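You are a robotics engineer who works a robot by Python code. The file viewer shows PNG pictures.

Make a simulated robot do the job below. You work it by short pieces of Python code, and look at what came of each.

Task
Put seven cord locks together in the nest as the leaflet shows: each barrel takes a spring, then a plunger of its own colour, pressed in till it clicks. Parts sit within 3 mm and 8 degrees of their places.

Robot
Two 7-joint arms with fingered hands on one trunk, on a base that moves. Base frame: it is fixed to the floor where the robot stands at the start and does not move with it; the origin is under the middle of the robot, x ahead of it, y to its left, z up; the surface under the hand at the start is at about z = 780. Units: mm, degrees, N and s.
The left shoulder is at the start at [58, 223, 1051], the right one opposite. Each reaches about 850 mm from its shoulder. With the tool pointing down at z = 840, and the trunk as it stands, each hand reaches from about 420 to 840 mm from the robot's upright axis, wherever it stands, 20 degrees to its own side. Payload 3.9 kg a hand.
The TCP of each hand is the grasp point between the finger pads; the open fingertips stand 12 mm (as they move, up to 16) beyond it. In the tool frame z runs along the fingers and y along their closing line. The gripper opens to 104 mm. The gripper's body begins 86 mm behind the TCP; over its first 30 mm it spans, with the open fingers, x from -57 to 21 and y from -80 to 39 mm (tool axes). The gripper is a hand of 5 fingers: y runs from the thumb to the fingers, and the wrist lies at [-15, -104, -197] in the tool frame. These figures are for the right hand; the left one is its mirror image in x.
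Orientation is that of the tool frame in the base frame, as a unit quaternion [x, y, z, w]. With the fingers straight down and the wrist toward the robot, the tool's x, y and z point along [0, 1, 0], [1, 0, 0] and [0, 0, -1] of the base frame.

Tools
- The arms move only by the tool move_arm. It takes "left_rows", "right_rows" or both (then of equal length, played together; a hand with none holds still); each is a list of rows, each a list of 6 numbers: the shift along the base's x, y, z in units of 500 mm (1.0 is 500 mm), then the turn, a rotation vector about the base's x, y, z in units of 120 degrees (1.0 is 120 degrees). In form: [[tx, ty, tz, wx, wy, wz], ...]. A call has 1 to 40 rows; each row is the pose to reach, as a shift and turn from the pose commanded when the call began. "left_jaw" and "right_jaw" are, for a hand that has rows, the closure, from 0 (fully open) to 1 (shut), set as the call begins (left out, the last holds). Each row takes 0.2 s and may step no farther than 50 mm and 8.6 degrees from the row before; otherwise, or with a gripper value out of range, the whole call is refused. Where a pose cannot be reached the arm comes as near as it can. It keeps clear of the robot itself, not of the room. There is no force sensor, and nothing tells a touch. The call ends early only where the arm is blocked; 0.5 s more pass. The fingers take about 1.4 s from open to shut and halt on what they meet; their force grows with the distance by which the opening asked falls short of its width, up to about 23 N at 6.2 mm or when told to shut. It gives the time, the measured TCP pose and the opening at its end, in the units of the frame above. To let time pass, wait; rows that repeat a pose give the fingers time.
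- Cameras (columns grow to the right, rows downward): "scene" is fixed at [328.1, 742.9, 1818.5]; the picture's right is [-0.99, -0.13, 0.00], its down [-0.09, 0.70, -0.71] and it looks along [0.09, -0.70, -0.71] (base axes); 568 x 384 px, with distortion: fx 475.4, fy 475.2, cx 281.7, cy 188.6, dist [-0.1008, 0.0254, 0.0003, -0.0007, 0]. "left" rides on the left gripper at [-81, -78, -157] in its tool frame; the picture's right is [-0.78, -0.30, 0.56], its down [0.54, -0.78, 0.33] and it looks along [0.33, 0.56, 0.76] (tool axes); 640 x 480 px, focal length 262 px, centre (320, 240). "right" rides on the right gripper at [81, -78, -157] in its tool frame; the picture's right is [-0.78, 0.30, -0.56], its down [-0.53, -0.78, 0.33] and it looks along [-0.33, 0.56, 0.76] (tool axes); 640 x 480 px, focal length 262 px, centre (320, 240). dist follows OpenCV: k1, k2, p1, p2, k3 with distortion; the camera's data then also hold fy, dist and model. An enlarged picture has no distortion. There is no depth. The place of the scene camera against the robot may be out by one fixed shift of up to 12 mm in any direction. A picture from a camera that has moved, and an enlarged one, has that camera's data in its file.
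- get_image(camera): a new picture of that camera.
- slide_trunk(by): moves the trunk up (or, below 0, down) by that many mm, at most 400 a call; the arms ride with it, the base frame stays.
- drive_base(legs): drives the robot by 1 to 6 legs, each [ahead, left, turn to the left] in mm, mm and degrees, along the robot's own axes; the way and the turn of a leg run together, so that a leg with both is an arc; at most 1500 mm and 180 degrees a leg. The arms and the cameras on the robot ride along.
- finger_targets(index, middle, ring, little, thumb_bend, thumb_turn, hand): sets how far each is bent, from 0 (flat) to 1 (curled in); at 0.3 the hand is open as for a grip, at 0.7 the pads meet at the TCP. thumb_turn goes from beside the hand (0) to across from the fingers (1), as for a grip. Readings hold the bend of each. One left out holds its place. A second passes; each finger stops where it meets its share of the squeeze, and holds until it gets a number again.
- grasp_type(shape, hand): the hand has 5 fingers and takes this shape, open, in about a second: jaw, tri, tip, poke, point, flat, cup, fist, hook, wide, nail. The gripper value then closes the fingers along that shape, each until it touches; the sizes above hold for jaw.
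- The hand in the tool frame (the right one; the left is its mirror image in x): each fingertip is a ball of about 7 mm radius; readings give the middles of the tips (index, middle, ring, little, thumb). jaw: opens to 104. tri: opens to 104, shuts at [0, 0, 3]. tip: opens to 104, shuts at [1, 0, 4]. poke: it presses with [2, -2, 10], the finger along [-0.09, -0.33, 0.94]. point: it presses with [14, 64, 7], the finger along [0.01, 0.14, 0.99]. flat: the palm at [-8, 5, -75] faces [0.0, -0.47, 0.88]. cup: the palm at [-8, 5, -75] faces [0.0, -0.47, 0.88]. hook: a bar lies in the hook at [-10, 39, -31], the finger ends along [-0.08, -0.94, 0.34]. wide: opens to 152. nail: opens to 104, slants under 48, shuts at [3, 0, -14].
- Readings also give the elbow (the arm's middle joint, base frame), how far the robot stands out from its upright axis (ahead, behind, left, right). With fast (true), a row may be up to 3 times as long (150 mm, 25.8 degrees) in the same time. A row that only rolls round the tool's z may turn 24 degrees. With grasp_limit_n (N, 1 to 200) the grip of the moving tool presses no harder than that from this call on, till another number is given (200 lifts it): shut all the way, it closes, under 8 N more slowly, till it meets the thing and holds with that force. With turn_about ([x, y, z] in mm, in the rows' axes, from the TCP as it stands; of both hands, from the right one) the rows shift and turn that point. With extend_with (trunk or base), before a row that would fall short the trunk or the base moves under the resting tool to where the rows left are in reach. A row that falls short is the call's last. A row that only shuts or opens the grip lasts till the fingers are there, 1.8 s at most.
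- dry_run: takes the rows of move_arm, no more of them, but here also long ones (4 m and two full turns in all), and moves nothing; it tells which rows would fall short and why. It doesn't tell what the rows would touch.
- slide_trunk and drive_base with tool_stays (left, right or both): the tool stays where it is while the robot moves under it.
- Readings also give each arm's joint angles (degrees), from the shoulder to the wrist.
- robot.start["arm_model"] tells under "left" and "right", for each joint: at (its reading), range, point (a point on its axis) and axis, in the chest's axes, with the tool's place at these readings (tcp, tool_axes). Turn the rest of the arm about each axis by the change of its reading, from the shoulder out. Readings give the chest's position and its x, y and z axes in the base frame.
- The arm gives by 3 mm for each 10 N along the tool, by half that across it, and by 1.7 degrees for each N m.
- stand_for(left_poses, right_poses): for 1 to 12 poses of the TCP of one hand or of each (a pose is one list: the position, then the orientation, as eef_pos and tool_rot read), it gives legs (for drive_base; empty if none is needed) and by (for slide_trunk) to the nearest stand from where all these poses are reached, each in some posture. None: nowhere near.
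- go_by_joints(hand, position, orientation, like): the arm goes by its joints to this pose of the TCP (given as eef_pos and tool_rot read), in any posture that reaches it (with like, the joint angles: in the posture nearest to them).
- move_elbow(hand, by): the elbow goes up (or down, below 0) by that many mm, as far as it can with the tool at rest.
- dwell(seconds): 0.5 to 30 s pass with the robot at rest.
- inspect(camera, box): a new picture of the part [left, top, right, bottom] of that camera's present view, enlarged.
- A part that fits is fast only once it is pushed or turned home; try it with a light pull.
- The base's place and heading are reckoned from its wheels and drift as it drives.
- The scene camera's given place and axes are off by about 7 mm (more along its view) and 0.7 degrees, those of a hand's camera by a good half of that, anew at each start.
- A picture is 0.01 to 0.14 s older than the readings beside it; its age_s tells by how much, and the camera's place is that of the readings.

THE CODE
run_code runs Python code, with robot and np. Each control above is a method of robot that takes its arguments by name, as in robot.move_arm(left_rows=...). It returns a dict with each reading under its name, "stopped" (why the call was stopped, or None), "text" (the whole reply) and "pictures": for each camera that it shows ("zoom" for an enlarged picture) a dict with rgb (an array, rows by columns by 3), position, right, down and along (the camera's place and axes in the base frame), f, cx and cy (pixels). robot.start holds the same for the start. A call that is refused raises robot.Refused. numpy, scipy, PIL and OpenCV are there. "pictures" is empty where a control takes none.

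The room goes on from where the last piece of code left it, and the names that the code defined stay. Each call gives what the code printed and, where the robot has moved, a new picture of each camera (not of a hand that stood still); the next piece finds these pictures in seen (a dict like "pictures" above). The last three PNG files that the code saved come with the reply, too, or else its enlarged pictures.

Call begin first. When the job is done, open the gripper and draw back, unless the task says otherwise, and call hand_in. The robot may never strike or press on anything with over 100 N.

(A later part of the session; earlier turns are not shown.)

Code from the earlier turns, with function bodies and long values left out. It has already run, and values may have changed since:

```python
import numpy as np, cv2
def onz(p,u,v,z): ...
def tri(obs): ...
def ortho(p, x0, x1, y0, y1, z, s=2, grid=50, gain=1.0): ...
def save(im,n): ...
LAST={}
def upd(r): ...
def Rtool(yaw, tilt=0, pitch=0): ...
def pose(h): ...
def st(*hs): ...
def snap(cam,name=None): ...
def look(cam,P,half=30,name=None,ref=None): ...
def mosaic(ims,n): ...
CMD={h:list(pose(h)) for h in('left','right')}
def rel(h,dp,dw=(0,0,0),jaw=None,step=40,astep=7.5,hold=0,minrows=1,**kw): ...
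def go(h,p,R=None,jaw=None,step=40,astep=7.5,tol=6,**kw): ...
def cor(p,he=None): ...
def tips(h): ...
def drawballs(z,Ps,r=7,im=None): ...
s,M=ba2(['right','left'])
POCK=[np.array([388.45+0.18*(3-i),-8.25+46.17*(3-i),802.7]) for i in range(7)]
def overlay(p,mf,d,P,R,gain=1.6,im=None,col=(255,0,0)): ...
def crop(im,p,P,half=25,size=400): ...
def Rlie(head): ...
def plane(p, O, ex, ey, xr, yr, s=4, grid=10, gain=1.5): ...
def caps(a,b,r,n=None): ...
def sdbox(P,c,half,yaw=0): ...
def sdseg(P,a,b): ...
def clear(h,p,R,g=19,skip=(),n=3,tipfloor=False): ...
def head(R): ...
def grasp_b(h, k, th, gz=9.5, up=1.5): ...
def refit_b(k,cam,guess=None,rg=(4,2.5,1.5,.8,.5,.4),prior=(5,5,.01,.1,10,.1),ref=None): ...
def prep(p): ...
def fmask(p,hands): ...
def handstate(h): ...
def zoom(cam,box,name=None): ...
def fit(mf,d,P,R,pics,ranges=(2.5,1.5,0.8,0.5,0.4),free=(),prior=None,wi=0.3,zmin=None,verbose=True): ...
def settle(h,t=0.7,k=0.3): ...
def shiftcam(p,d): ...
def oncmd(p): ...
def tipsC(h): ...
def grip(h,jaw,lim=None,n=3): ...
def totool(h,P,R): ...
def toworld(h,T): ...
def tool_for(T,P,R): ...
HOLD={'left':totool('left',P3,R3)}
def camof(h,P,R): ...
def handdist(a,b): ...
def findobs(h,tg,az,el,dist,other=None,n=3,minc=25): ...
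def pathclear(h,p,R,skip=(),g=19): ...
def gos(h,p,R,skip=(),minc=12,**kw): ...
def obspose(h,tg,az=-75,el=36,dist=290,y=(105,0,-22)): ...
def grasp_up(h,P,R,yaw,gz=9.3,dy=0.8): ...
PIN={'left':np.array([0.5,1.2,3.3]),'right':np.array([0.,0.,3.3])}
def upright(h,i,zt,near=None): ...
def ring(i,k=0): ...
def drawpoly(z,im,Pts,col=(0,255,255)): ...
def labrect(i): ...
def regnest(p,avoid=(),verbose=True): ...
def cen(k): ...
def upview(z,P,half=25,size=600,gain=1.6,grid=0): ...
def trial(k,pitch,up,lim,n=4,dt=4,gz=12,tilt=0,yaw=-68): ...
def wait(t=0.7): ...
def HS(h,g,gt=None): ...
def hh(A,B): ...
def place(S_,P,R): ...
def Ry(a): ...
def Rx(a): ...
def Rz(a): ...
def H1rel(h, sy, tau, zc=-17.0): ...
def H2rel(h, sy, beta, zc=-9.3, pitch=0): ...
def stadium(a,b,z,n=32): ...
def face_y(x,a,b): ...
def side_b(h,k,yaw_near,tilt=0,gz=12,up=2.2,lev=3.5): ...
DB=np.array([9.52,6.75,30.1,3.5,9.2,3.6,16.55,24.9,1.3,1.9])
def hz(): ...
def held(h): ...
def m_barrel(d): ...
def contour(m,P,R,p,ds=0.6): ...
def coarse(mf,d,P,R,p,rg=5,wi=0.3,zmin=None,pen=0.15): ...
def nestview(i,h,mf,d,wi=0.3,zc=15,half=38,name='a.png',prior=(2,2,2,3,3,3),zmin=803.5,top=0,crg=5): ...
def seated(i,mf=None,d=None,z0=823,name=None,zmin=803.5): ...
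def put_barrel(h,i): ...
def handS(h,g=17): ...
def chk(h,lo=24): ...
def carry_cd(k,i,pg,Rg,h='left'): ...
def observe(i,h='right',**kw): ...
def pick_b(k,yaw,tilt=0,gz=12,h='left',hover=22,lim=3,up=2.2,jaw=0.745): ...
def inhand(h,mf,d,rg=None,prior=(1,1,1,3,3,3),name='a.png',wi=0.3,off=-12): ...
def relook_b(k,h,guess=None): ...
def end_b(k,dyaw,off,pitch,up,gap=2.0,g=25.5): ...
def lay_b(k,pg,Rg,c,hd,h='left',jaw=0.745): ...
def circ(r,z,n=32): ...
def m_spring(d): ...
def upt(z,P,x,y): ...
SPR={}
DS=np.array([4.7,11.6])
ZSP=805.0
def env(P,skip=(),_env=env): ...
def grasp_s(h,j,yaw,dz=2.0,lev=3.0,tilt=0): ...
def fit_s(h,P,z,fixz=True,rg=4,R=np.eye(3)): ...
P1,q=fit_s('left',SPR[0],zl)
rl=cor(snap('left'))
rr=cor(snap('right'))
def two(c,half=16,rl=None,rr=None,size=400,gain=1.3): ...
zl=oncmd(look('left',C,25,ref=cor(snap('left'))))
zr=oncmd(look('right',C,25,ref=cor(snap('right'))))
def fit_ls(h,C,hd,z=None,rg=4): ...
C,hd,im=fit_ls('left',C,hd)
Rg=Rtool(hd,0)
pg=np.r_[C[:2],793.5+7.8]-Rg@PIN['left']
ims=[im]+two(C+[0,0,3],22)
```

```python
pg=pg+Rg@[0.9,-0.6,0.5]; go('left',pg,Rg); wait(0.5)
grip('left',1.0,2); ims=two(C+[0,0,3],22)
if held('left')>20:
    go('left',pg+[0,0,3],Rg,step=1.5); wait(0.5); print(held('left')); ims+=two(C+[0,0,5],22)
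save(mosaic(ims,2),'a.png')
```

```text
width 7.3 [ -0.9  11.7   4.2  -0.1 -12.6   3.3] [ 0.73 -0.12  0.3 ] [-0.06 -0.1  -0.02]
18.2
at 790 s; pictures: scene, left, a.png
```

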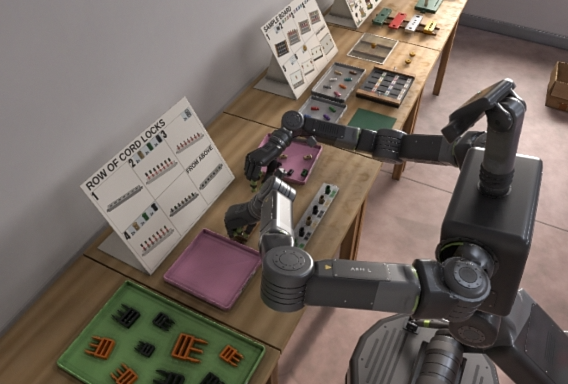

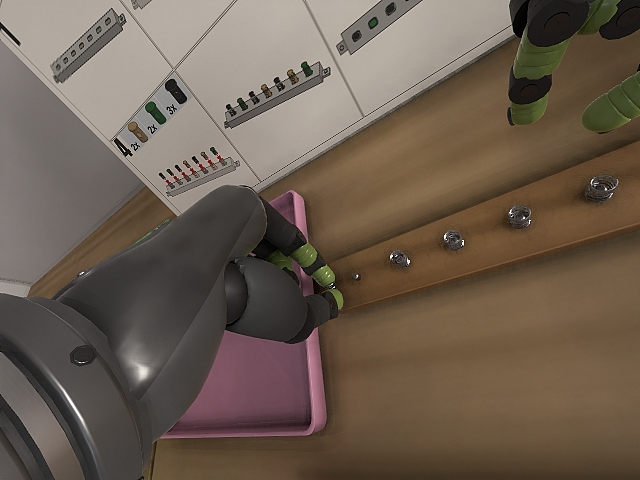

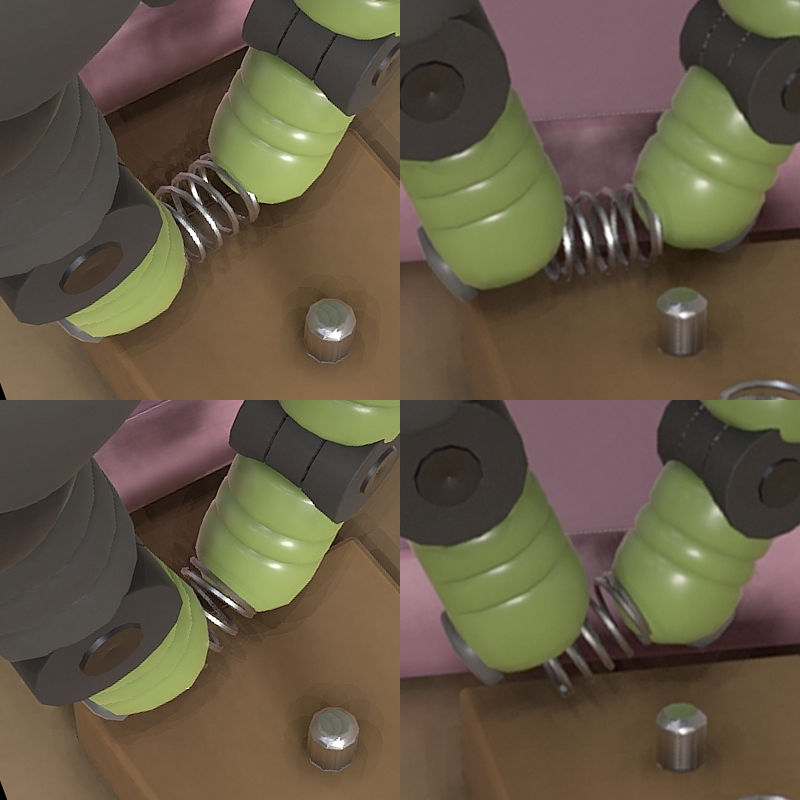

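```python
go('left',pg+[0,0,1.5],Rg); grip('left',0.81); wait(0.5); print(held('left')); ims=two(C+[0,0,3],25,size=500)
save(mosaic(ims,2),'a.png')
```

```text
width 21.4 [ -0.3  16.8   4.6  -0.1 -18.5   3.2] [ 0.58 -0.6  -0.4 ] [-0.06 -0.1  -0.02]
35.3
at 793 s; pictures: scene, left, a.png
```

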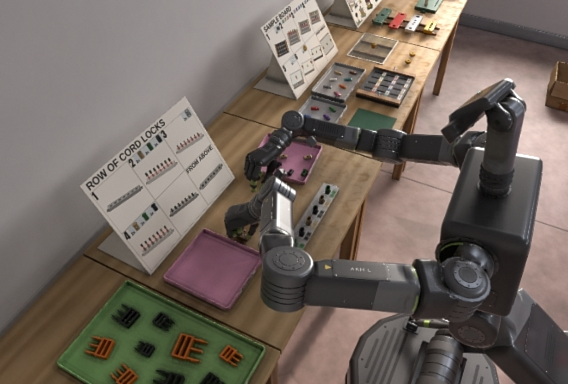

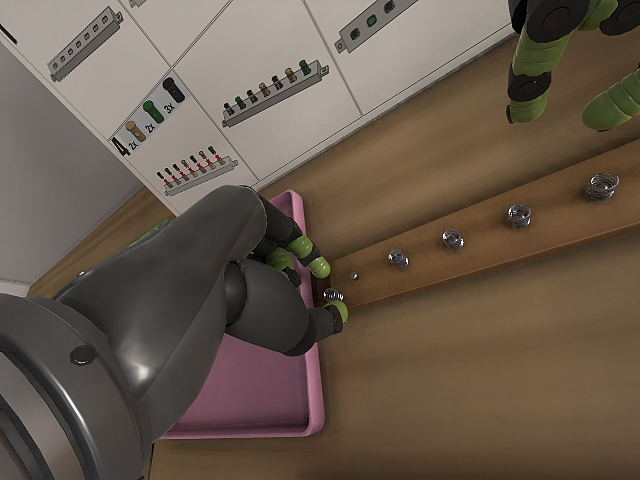

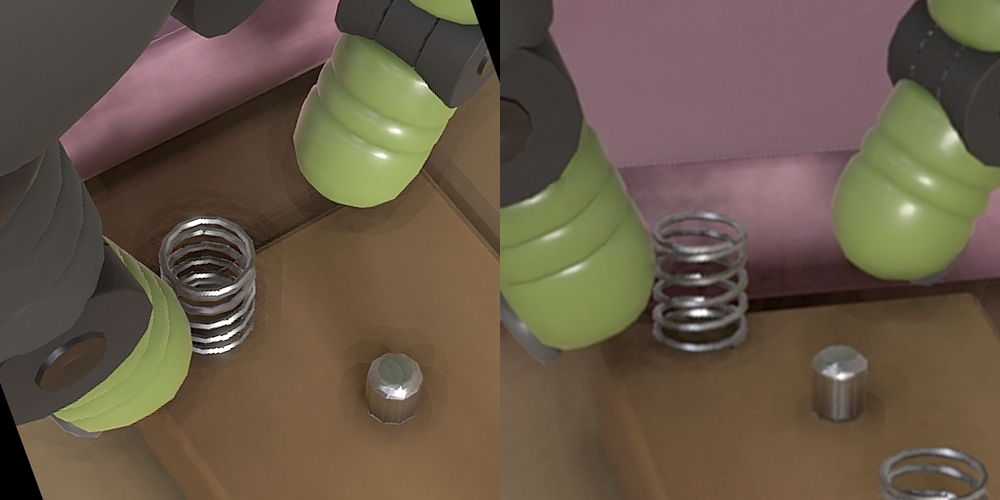

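```python
grip('left',0.72); go('left',pg+[0,0,20],Rg,step=4); go('left',pg+[0,0,50],Rg); settle('left')
zl=oncmd(look('left',[527,109,800],16,ref=cor(snap('left')))); zr=oncmd(look('right',[527,109,800],16,ref=cor(snap('right'))))
cs=[coarse(m_spring,DS,np.array([527,109,805.]),np.eye(3),z,6,wi=0.1)[0] for z in(zl,zr)]; X,res=tri([(z,*c) for z,c in zip((zl,zr),cs)]); print(X,res)
ims=[crop(overlay(z,m_spring,DS,X,np.eye(3)),z,X-[0,0,5],16,400) for z in(zl,zr)]
SPR[0]=np.r_[X[:2],ZSP]
go('left',[540,92,850],Rtool(-10,0)); r=upd(robot.grasp_type(shape='tri',hand='left'))
for w in(20,9):
    grip('left',1-w/104); wait(0.5); print(LAST['left_fingertips']); P,R=CMD['left']
    zl=oncmd(look('left',P,25,ref=cor(snap('left')))); zr=oncmd(look('right',P,25,ref=cor(snap('right'))))
    ims+=[crop(drawballs(z,tipsC('left')[[0,1,4]]),z,P,25,400) for z in(zl,zr)]
save(mosaic([ims[i] for i in(0,2,4,1,3,5)],3),'a.png')
```

```text
width 30.0 [  0.6  21.2   4.2  -0.4 -22.4   3.2] [ 0.58 -0.6  -0.4 ] [-0.06 -0.1  -0.02]
[529.87 112.   803.94] [0.14 0.14]
width 20.3 [ -9.6  17.7   4.   -0.1 -18.3   2.9] [ 1.15 -1.26  0.7 ] [-0.16 -0.01 -0.09]
[[-9.6, 17.7, 4.0], [9.0, 16.8, 4.2], [24.9, -7.6, -55.5], [37.6, -7.4, -61.7], [-0.1, -18.3, 2.9]]
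width 9.2 [ -8.9  12.1   3.6  -0.1 -13.2   2.7] [ 1.15 -1.26  0.7 ] [-0.16 -0.01 -0.09]
[[-8.9, 12.1, 3.6], [9.1, 12.3, 4.2], [24.9, -7.6, -55.5], [36.1, -8.2, -62.3], [-0.1, -13.2, 2.7]]
at 804 s; pictures: scene, left, a.png
```

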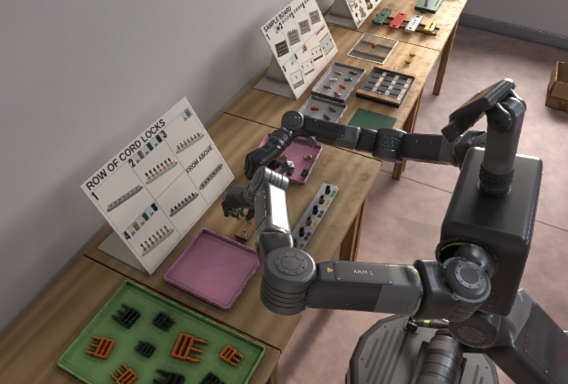

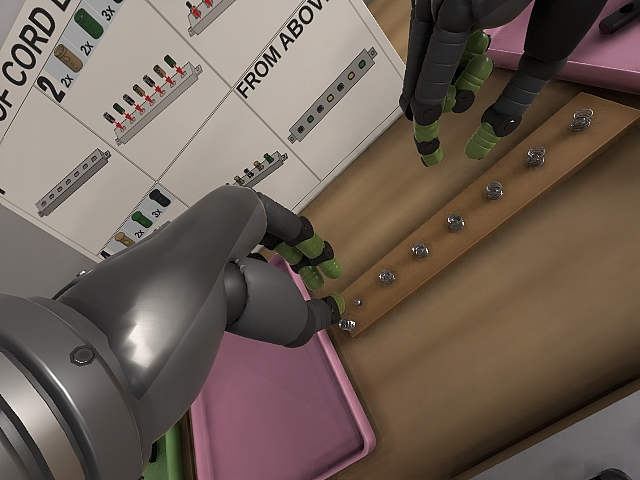

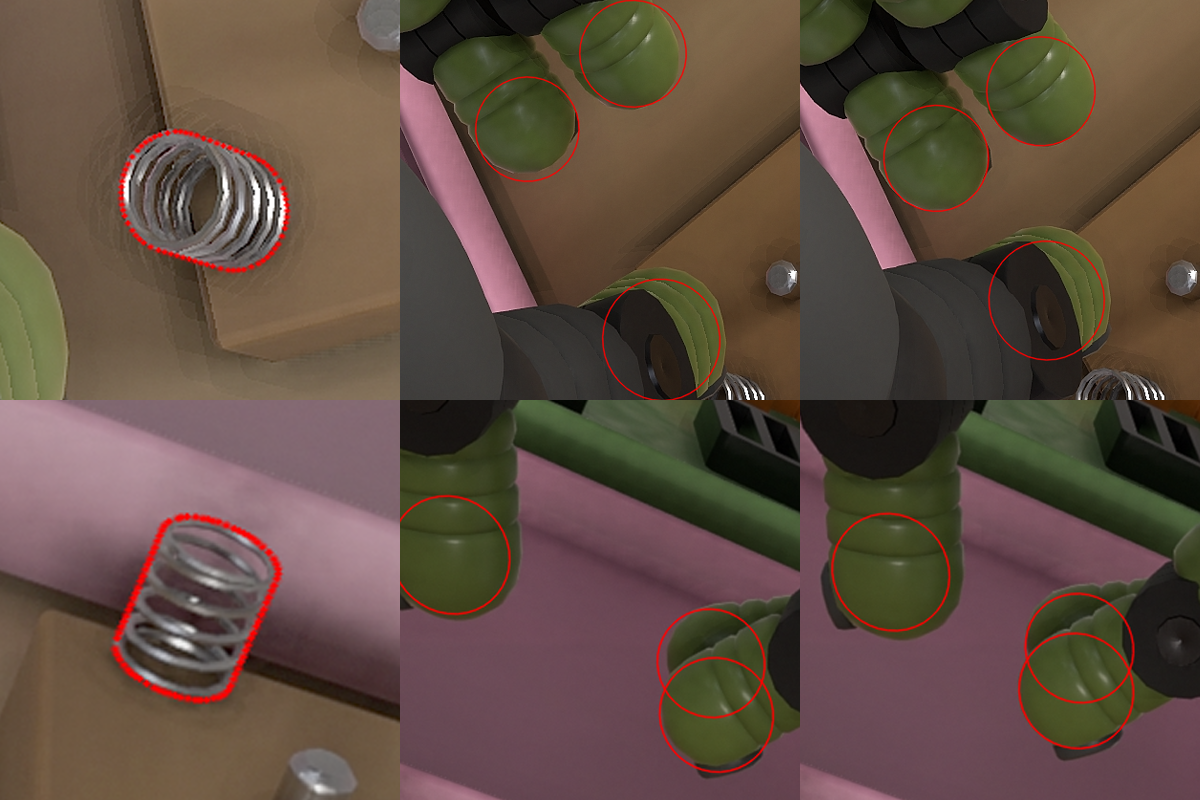

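```python
PINS={'left':np.array([0.0,2.2,3.5]),'right':np.array([0.0,2.2,3.5])}
_handS2=handS
SHAPE={'left':'tri','right':'tip'}
def handS(h,g=17):
    S_=_handS2(h,g)
    if SHAPE[h]=='tri':
        sx=-1 if h=='left' else 1; a=np.vstack([S_['tips'][:1],S_['idx']]); b=a.copy(); a[:,0]=9*sx; b[:,0]=-9*sx
        S_['tips']=np.vstack([a[:1],S_['tips'][1:],b[:1]]); S_['idx']=np.vstack([a[1:],b[1:]])
    return S_
def grasp_s(h,j,yaw,dz=2.1,lev=3.0,tilt=0):
    R=Rtool(yaw,0)@Rx(-lev)@Ry(-tilt); return SPR[j]-[0,0,dz]-R@PINS[h],R
j=1; pg,Rg=grasp_s('left',j,-10); print(clear('left',pg,Rg,14.5,['s%d'%j],3))
gos('left',pg+[0,0,14],Rg,jaw=1-13/104,minc=3); settle('left')
zl=oncmd(look('left',SPR[j],18,ref=cor(snap('left')))); P1,q=fit_s('left',SPR[j],zl); print(P1-SPR[j],q); SPR[j]=P1
im0=crop(overlay(zl,m_spring,DS,P1,np.eye(3)),zl,P1,20,400)
pg,Rg=grasp_s('left',j,-10); go('left',pg,Rg,step=3); wait(0.5); ims=two(SPR[j]-[0,0,3],20)
save(mosaic([im0]+ims,3),'a.png')
```

```text
[(0.8, 'tips', 'strip'), (5.9, 'thumb', 'strip'), (6.9, 'idx', 'strip')]
[-0.15  0.49 -0.  ] 0.9347826086956522
at 808 s; pictures: scene, left, a.png
```

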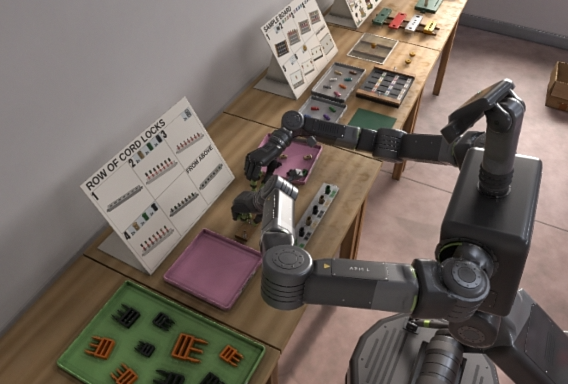

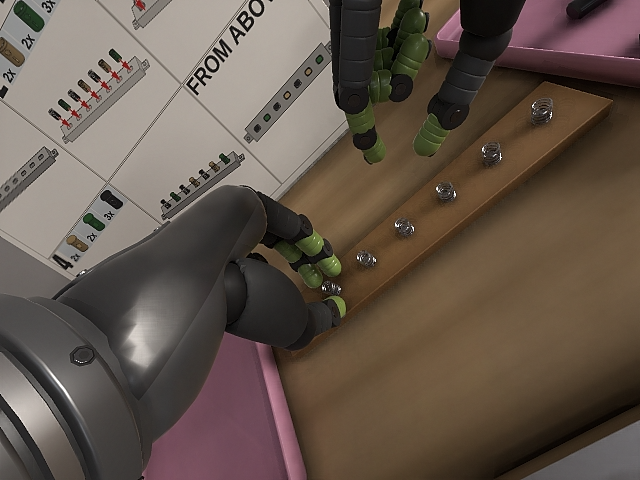

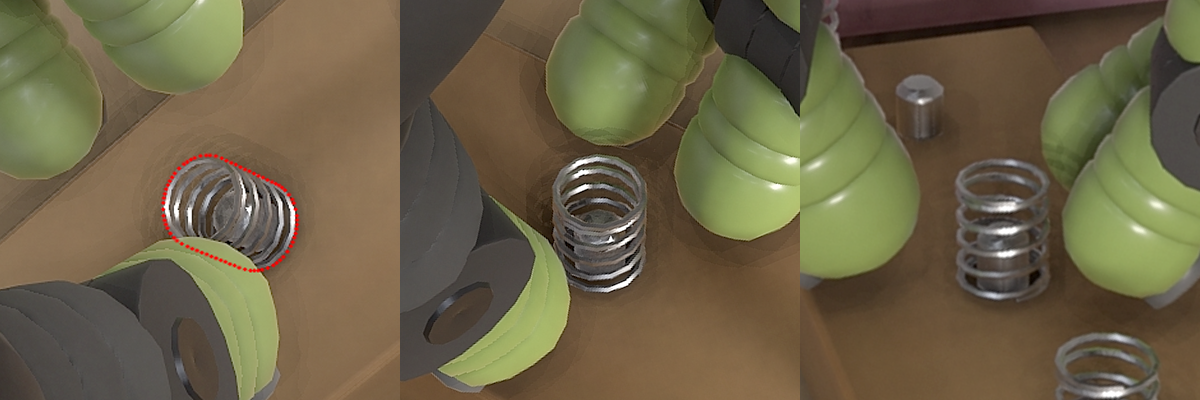

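```python
grip('left',1-2.5/104,1); wait(0.5); print(LAST['left_fingertips']); ims=two(SPR[j]-[0,0,3],18)
go('left',pg+[0,0,3],Rg,step=1.5); wait(2); print(LAST['left_fingertips']); ims+=two(SPR[j],18)
save(mosaic(ims,2),'a.png')
```

```text
width 4.4 [ -8.9   7.6   3.8  -0.4 -10.    2.9] [1.13 0.42 0.72] [0.01 0.23 0.07]
[[-8.9, 7.6, 3.8], [8.5, 9.0, 4.0], [24.9, -7.0, -57.1], [36.4, -8.4, -62.8], [-0.2, -9.0, 2.5]]
[[-8.9, 7.6, 3.8], [8.5, 9.0, 4.0], [24.8, -6.7, -55.5], [36.7, -7.8, -62.2], [0.1, -9.9, 3.2]]
at 812 s; pictures: scene, left, a.png
```

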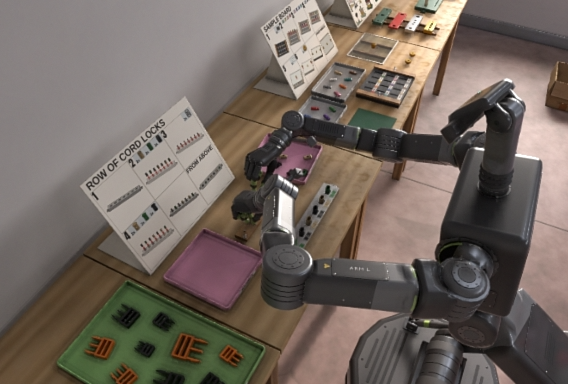

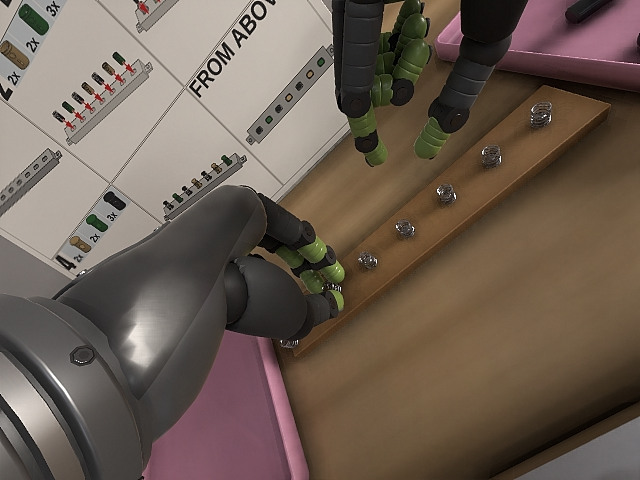

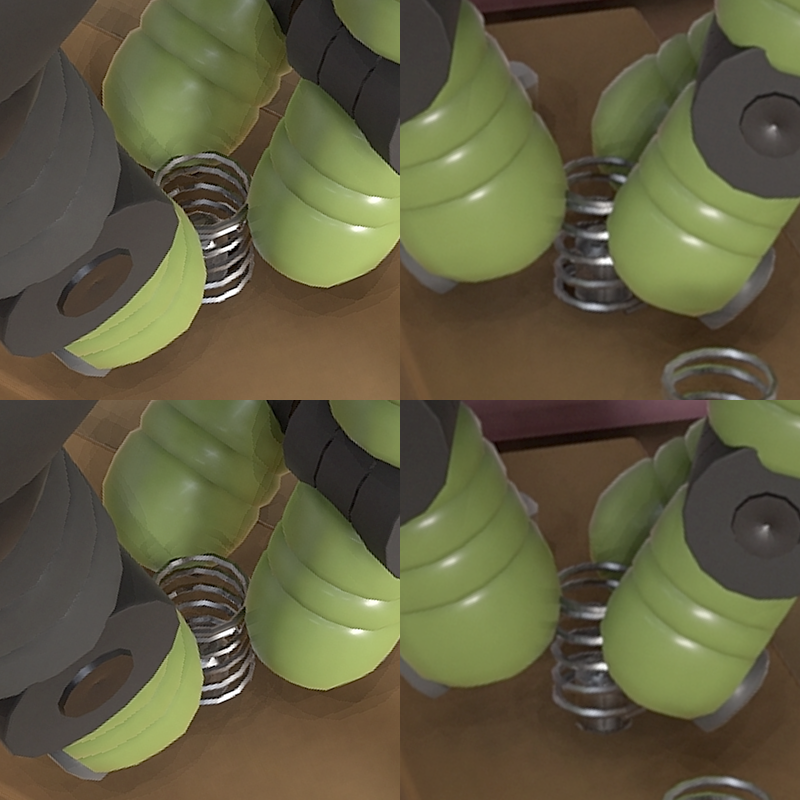

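```python
def handstate(h):
    f=np.array(LAST[h+'_fingertips']); return (*pose(h),(f[0,1]-f[4,1])/2)
HOLD['left']=totool('left',SPR[j]+[0,0,3],np.eye(3)); del SPR[j]
go('left',pg+[0,0,8],Rg,step=1.5); go('left',pg+[0,0,18],Rg,step=4); wait(1); print(held('left'))
P,R=toworld('left',HOLD['left'])
zl=oncmd(look('left',P-[0,0,5],16,ref=cor(snap('left')))); zr=oncmd(look('right',P-[0,0,5],16,ref=cor(snap('right'))))
ims=[crop(overlay(z,m_spring,DS,P,R),z,P-[0,0,5],14,500) for z in(zl,zr)]
P1,R1,_,q=fit(m_spring,DS,P,R,[zl],prior=[1,1,.3,3,3,.1],ranges=(1,.7,.5),wi=0.1); print(P1-P,np.degrees(R1[:2,2]))
ims+=[crop(overlay(zl,m_spring,DS,P1,R1),zl,P-[0,0,5],14,500),upview(zr,P-[0,0,5],14,500,grid=2)]
save(mosaic(ims,2),'a.png')
```

```text
17.5
fit n=16 inl=0.38 sd [0.31 0.35 0.24 1.97 2.06 0.08]
[-1.02  0.41 -0.05] [-0.05 -0.38]
at 815 s; pictures: scene, left, a.png
```

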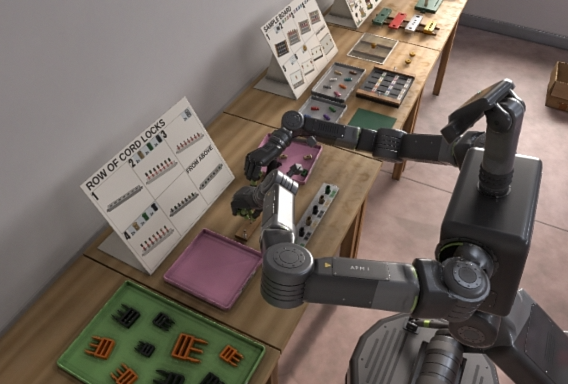

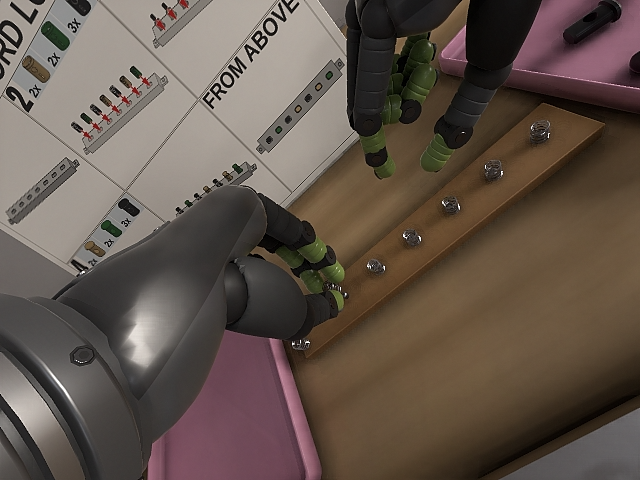

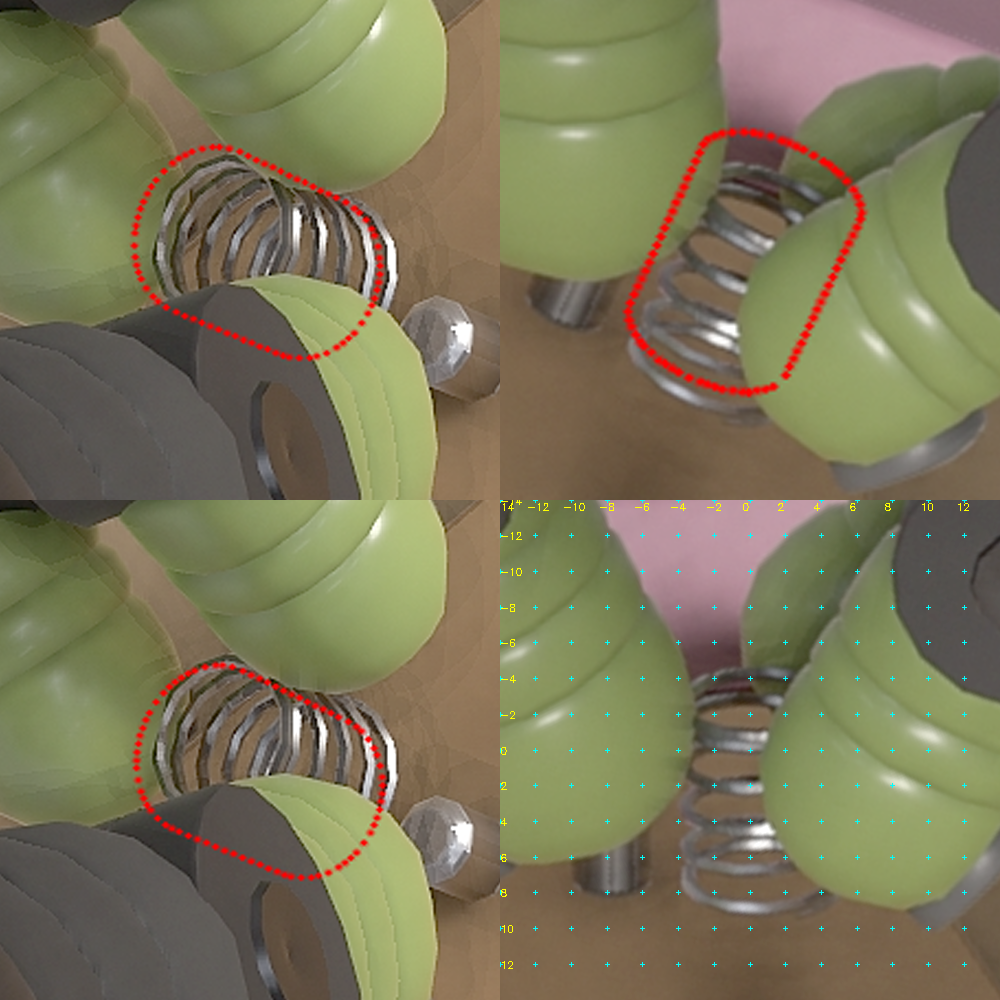

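```python
ims=[];rr=cor(snap('right'))
for i in range(3):
    zr=oncmd(look('right',P-[0,0,5],16,ref=rr)); ims.append(upview(zr,P-[0,0,5],14,420,grid=2)); print(LAST['clock'],held('left')); wait(2)
save(mosaic(ims,3),'a.png')
```

```text
815.5 17.5
817.5 17.5
819.5 17.5
at 821 s; pictures: scene, a.png
```

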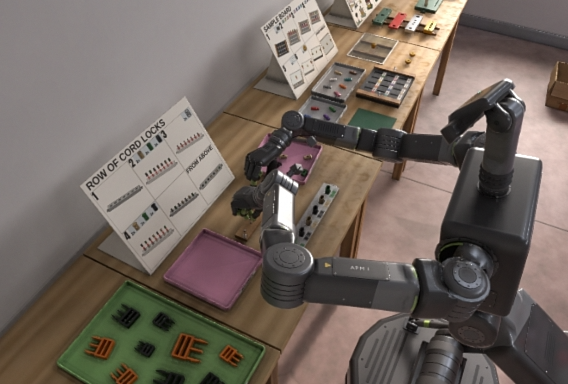

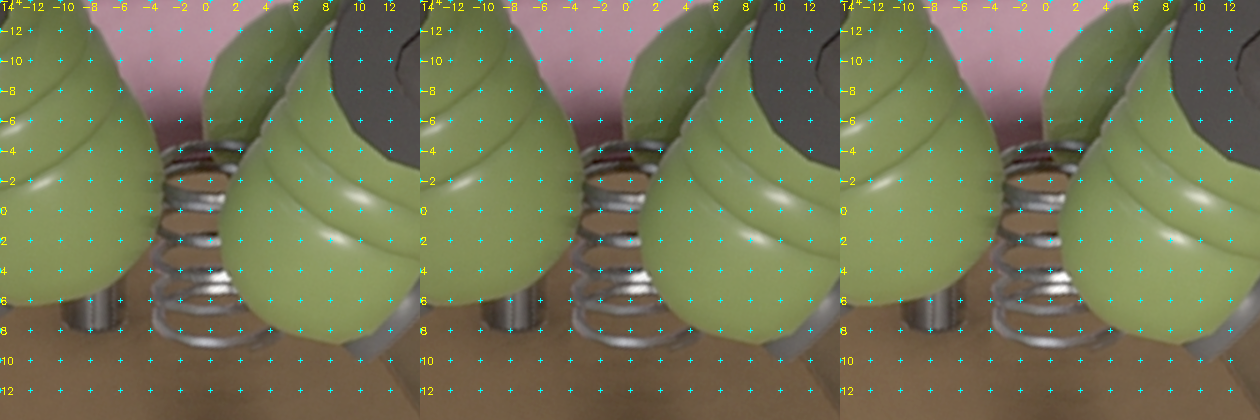

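```python
HOLD['left']=totool('left',P+[0.3,0,-2.1],np.eye(3))
def MOUTH(i): return POCK[i]+[0.2,0,20.2]
def over(h,top,R=None):
    R=CMD[h][1] if R is None else R; return np.asarray(top,float)-R@HOLD[h][0],R
def observe_s(i,h='right'):
    Po,Ro=obspose(h,MOUTH(i),az=-95,el=24,dist=310,y=(85,-10,-33)); gos(h,Po,Ro,minc=8); settle(h,0.5)
def springview(i,h,name='a.png',half=17,mf=None,d=None,size=560,gain=1.5):
    mf=mf or m_spring; d=DS if d is None else d
    o='left' if h=='right' else 'right'; P,R=toworld(h,HOLD[h]); Z=[]; ims=[]
    for cam in(h,o):
        ref=cor(snap(cam)); z=regnest(oncmd(look(cam,POCK[i]+[-6,0,8],40,ref=ref)),verbose=False); sh=z.get('shift',np.zeros(3))
        z2=shiftcam(oncmd(look(cam,MOUTH(i)+[0,0,5],half,ref=ref)),sh); z2['hands']=z['hands']; z2['shift']=sh; Z.append(z2)
    Z[1]['hands'][h]=Z[0]['hands'][h]
    Pb,Rb,_,q=fit(m_barrel,DB,MOUTH(i),Rz(90.2),Z,prior=(.5,.5,.3,1,1,1),ranges=(1.2,.8,.5),zmin=804,verbose=False)
    P=P+Z[0]['shift']; print('shifts',Z[0]['shift'],Z[1]['shift'],'mouth',Pb-MOUTH(i),round(q,2),'held part rel. mouth',P-Pb)
    for z in Z:
        im=overlay(z,mf,d,P,R,gain=gain); drawpoly(z,im,stadium(7.7,4.95,0)@Rb.T+Pb); zz=dict(z); zz['rgb']=im
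        ims.append(upview(zz,Pb+[0,0,5],half,size,gain=1,grid=2))
    if name: save(mosaic(ims,2),name)
    return P,Pb,Z,ims
i=1
go('left',pg+[0,0,45],Rg,step=15); observe_s(i)
p,R=over('left',MOUTH(i)+[0,0,20]); gos('left',p,R,step=30,minc=5)
p,R=over('left',MOUTH(i)+[0,0,14]); go('left',p,R,step=4); settle('left',0.5)
P,Pb,Z,ims=springview(i,'left')
```

```text
shifts [-0.63 -0.1   0.38] [-0.52 -0.36  0.35] mouth [ 0.11 -0.38 -0.08] 0.71 held part rel. mouth [-0.61  0.15 14.74]
at 827 s; pictures: scene, right, left, a.png
```

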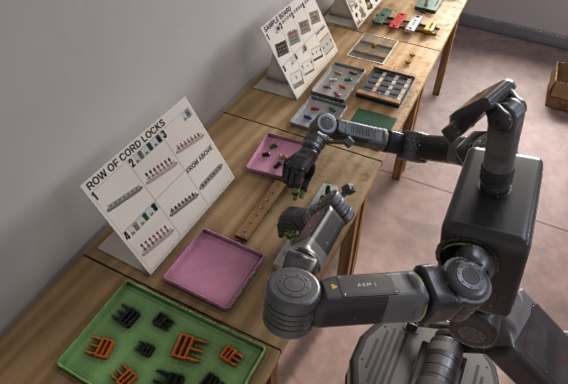

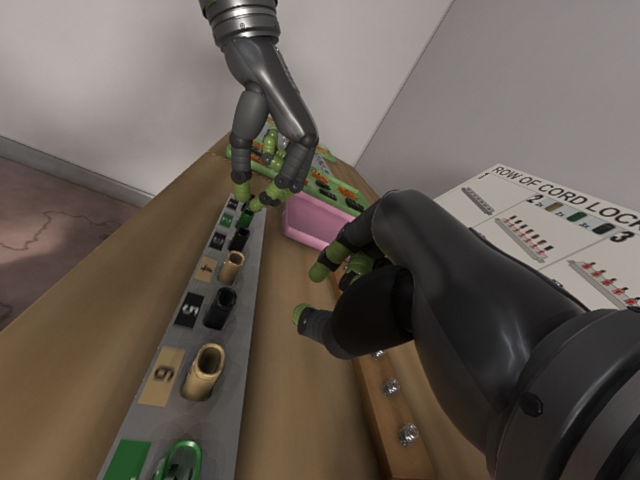

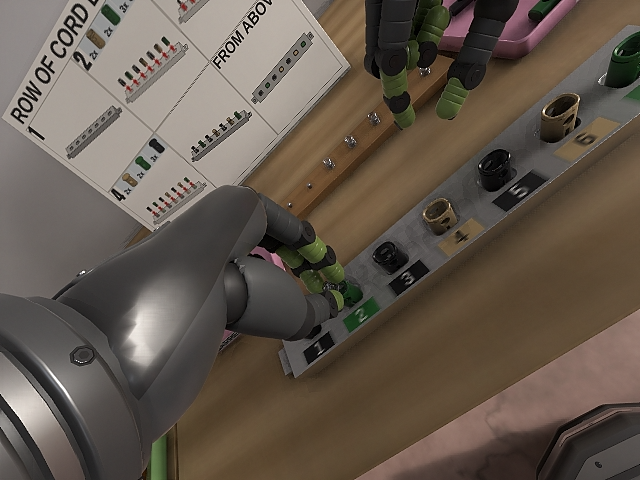

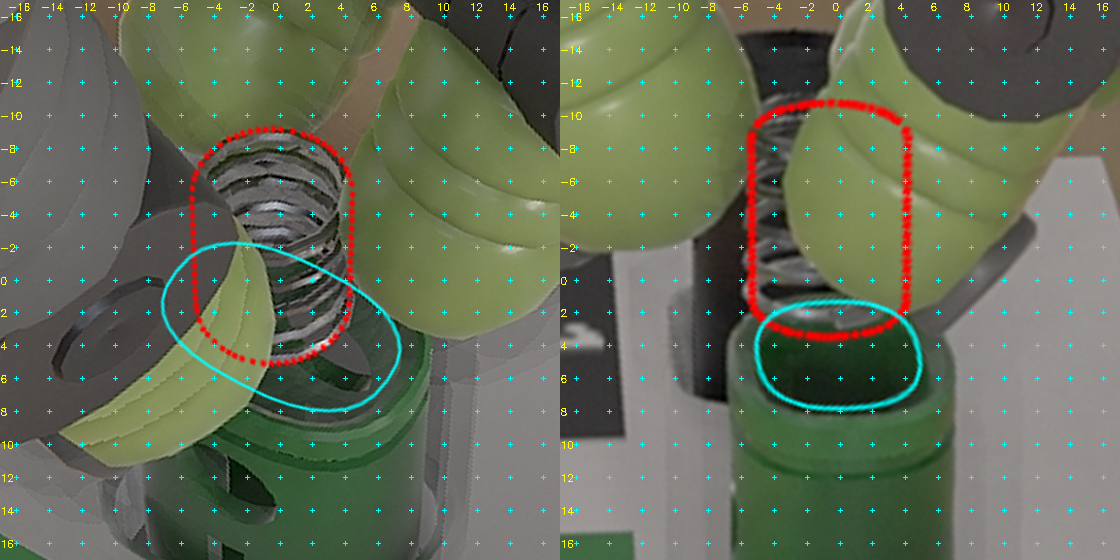

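```python
rel('left',[1.0,0.15,-2.5],step=2); rel('left',[0,0,-4.9],step=1.5); wait(0.5)
HOLD['left']=(HOLD['left'][0]+CMD['left'][1].T@[-0.4,-0.3,0.6],HOLD['left'][1])
P,Pb,Z,ims=springview(i,'left')
```

```text
shifts [-0.25  0.62  0.3 ] [-0.59 -0.06  0.15] mouth [ 0.06 -0.17 -0.04] 0.75 held part rel. mouth [0.42 0.51 7.81]
at 829 s; pictures: scene, left, a.png
```

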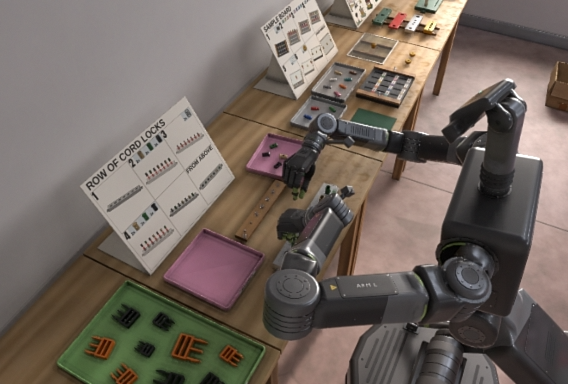

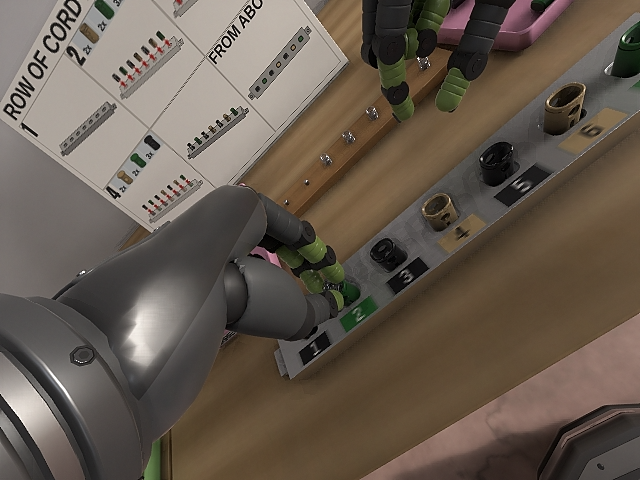

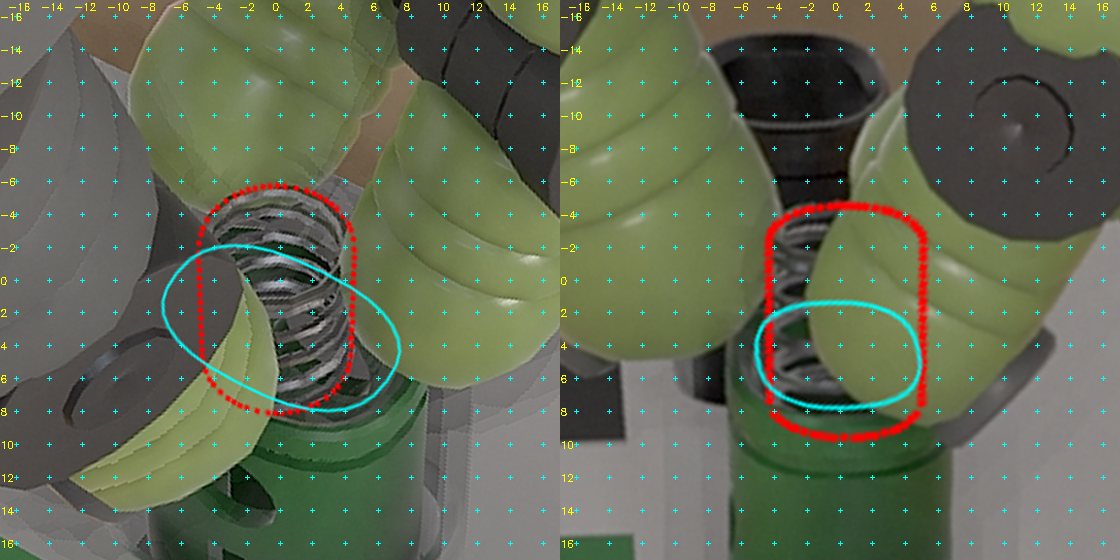

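```python
def topview(h,i,R=None,hgt=200,z0=803,half=11,size=480,gain=2.2):
    R=CMD[h][1] if R is None else R; gos(h,MOUTH(i)+[0,0,hgt]-R@M[h][0],R); settle(h,0.5)
    ref=cor(snap(h)); z=regnest(oncmd(look(h,POCK[i]+[-6,0,8],40,ref=ref)),verbose=False); z2=shiftcam(oncmd(look(h,POCK[i],8,ref=ref)),z.get('shift',np.zeros(3)))
    c=np.r_[MOUTH(i)[:2],z0]; return plane(z2,c,np.array([0,-1.,0]),np.array([-1.,0,0]),(-half,half),(-half,half),s=size/2/half,grid=2,gain=gain),z2
rel('left',[-0.3,-0.5,0]); grip('left',1-12/104); wait(0.5); rel('left',[0,0,35],step=10)
im,z=topview('left',1); save(im,'a.png'); print(z['position']-MOUTH(1))
```

```text
width 10.3 [ -8.8  12.7   4.   -0.7 -14.1   4.3] [1.42 0.67 1.54] [0.01 0.16 0.05]
[  1.88   4.6  200.98]
at 835 s; pictures: scene, left, a.png
```

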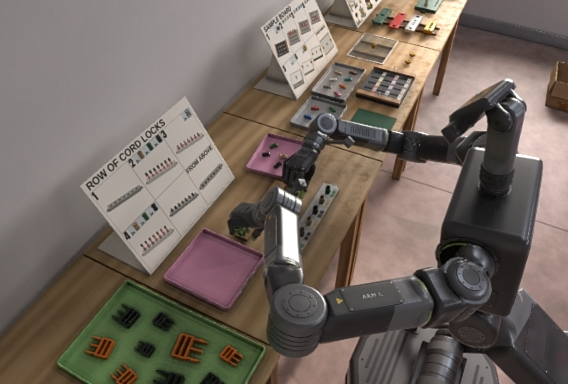

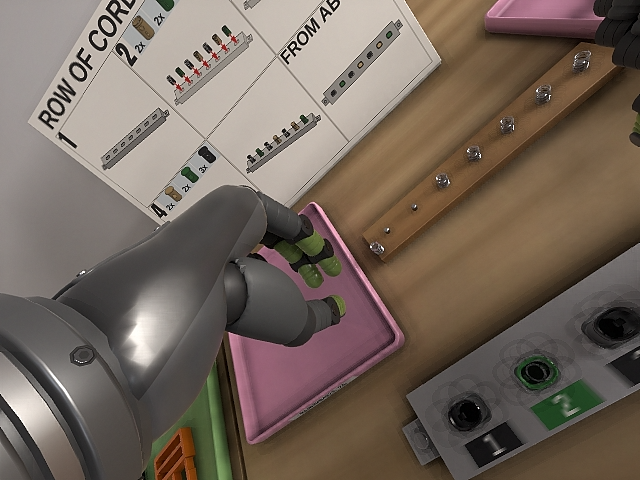

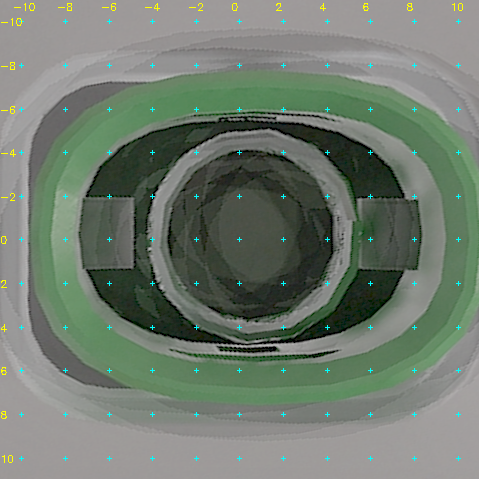

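```python
TS={'left':HOLD['left']}
def pick_s(h,j,yaw,dz=2.2):
    pg,Rg=grasp_s(h,j,yaw,dz)
    gos(h,pg+[0,0,35],Rg,jaw=1-13/104,minc=3); go(h,pg+[0,0,12],Rg,step=12); settle(h)
    zl=oncmd(look(h,SPR[j],18,ref=cor(snap(h)))); P1,q=fit_s(h,SPR[j],zl); print('spring',P1-SPR[j],round(q,2))
    im0=crop(overlay(zl,m_spring,DS,P1,np.eye(3)),zl,P1,17,400)
    if q<0.7 or np.linalg.norm(P1-SPR[j])>3: save(im0,'a.png'); raise RuntimeError('doubtful')
    SPR[j]=P1; pg,Rg=grasp_s(h,j,yaw,dz); go(h,pg,Rg,step=3); wait(0.5)
    ref=cor(snap(h)); v=lambda c: upview(oncmd(look(h,c,17,ref=ref)),c,17,400,gain=1.3)
    c=P1-[0,0,3]; im1=v(c)
    grip(h,1-2.5/104,1); wait(0.5); im2=v(c)
    go(h,pg+[0,0,8],Rg,step=1.5); go(h,pg+[0,0,18],Rg,step=4); wait(0.5); ref=cor(snap(h)); im3=v(c+[0,0,18]); print('held',held(h))
    HOLD[h]=totool(h,P1+[0,0,17],np.eye(3)); del SPR[j]
    return pg,Rg,[im0,im1,im2,im3]
def observe_s(i,h='right'):
    Po,Ro=obspose(h,MOUTH(i),az=-106,el=24,dist=310,y=(75,-10,-33)); gos(h,Po,Ro,minc=8); settle(h,0.5)
observe_s(0)
pg,Rg,ims=pick_s('left',0,-8); save(mosaic(ims,4),'b.png')
```

```text
spring [-0.59 -1.28 -0.  ] 1.0
width 4.6 [-9.9  8.9  3.8  0.1 -8.5  4. ] [ 0.49  0.81 -0.68] [ 0.31 -0.05  0.03]
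held 17.4
at 846 s; pictures: scene, right, left, b.png
```

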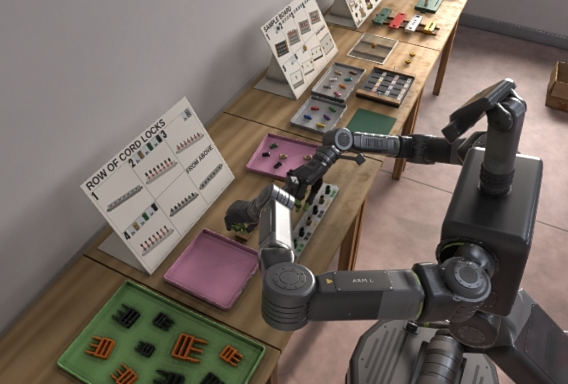

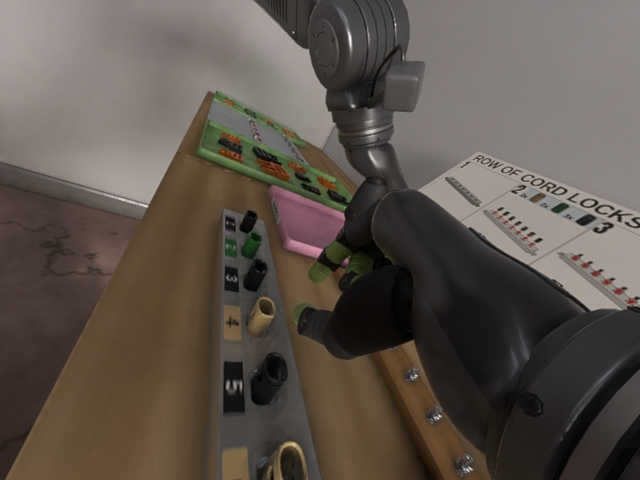

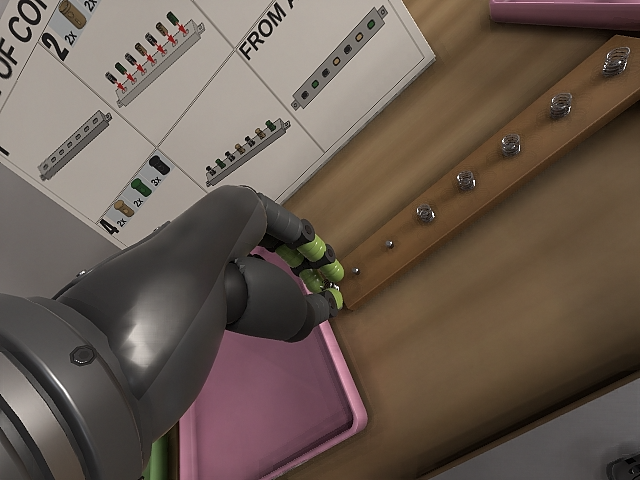

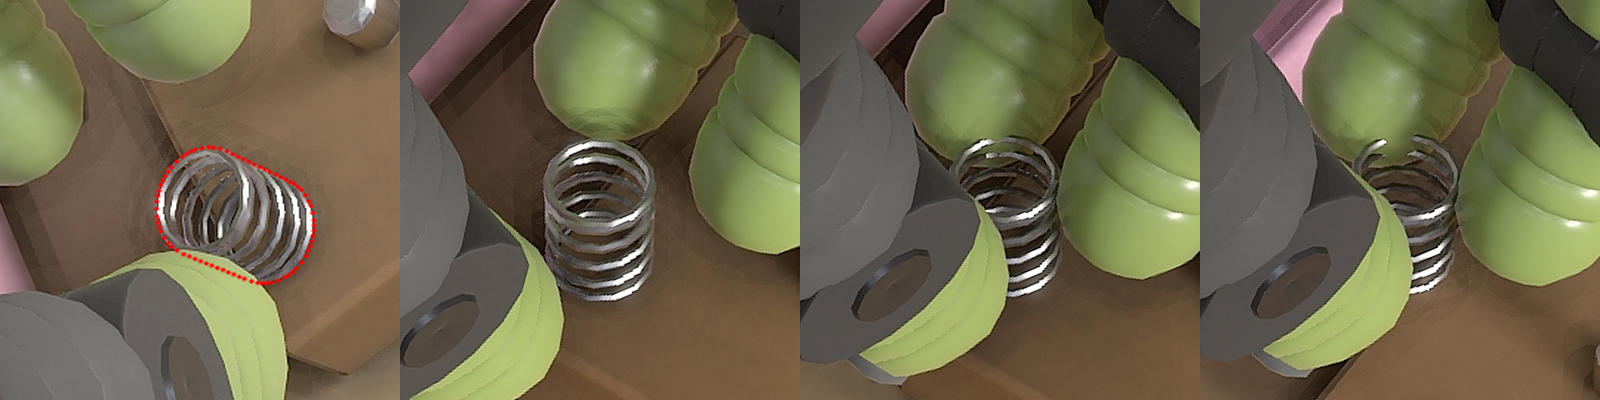

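```python
import inspect as _ins
st()
print(HOLD, SHAPE)
```

```text
left [527.21 110.63 823.9 ] ypr [-7.97 -0.32 -3.01] w 3.6 q [106.1, 35.4, -105.7, 98.2, 55.6, -58.0, 69.3] stop None
right [413.15 -13.04 847.7 ] ypr [ 74.95 -10.33 -33.16] w 16.4 q [52.7, 34.2, -42.7, 101.2, 97.2, -52.0, -31.9] stop None
{'left': (array([0.  , 2.26, 2.3 ]), array([[ 0.14,  0.99, -0.  ],
       [ 0.99, -0.14,  0.05],
       [ 0.05, -0.01, -1.  ]]))} {'left': 'tri', 'right': 'tip'}
at 846 s; pictures: none, as the robot has not moved
```

```python
go('left',pg+[0,0,45],Rg,step=15)
p,R=over('left',MOUTH(0)+[0,0,20]); gos('left',p,R,step=30,minc=5)
p,R=over('left',MOUTH(0)+[0,0,14]); go('left',p,R,step=4); settle('left')
P,Pb,Z,ims=springview(0,'left'); st()
```

```text
shifts [-1.24  0.72  0.5 ] [-0.69 -1.43  1.54] mouth [-0.19 -0.13  0.01] 0.61 held part rel. mouth [-0.85  1.22 14.68]
left [387.53 131.82 839.7 ] ypr [-7.97 -0.32 -3.01] w 3.6 q [108.6, 48.2, -106.3, 130.0, 48.1, -71.2, 84.4] stop None
right [413.08 -12.85 847.7 ] ypr [ 74.8  -10.22 -33.06] w 16.4 q [52.2, 33.9, -42.8, 100.5, 97.5, -52.0, -32.8] stop None
at 850 s; pictures: scene, left, a.png
```

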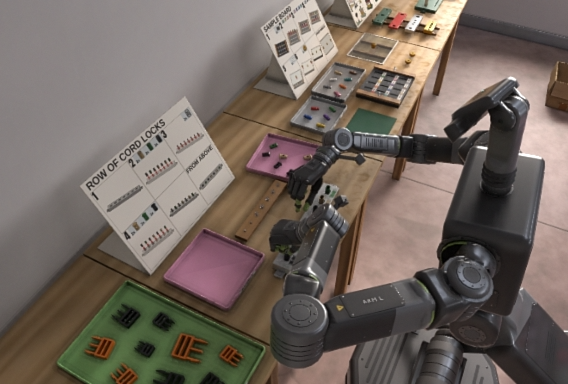

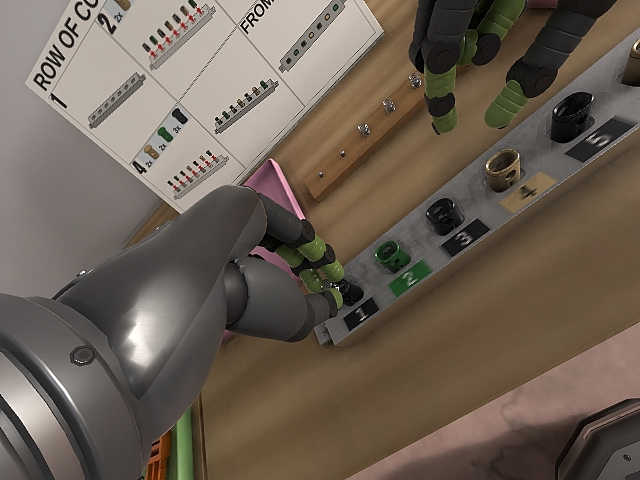

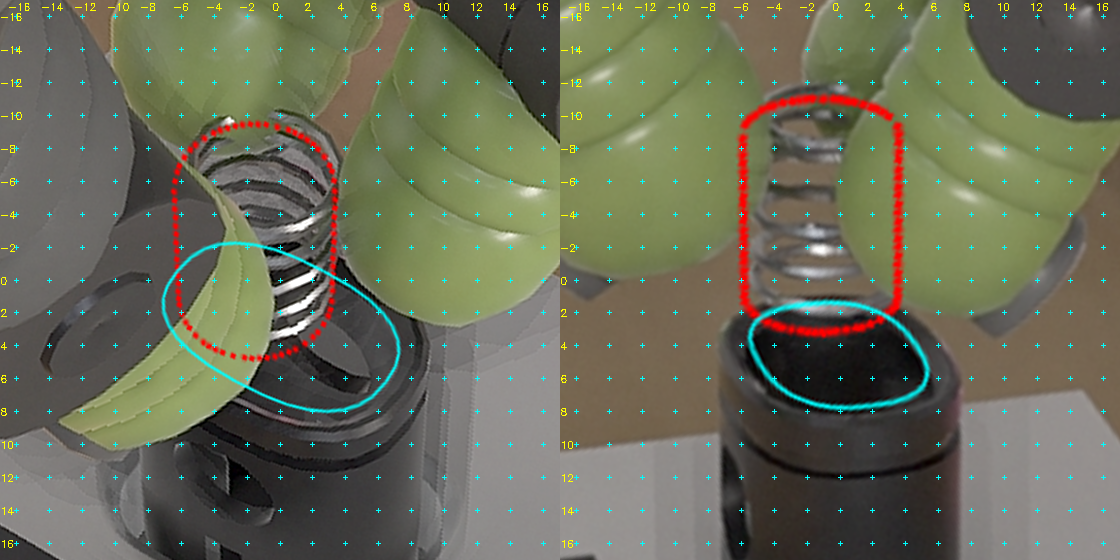

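```python
HOLD['left']=(HOLD['left'][0]+CMD['left'][1].T@np.array([0,0,0.6]),HOLD['left'][1])
rel('left',[0.8,-1.2,0],step=2); rel('left',[0,0,-4.5],step=1.5); settle('left')
P,Pb,Z,ims=springview(0,'left')
```

```text
shifts [-1.03  0.83  0.05] [-0.76 -1.6   1.73] mouth [-0.15 -0.09 -0.04] 0.7 held part rel. mouth [-0.08  0.32 10.38]
at 852 s; pictures: scene, left, a.png
```

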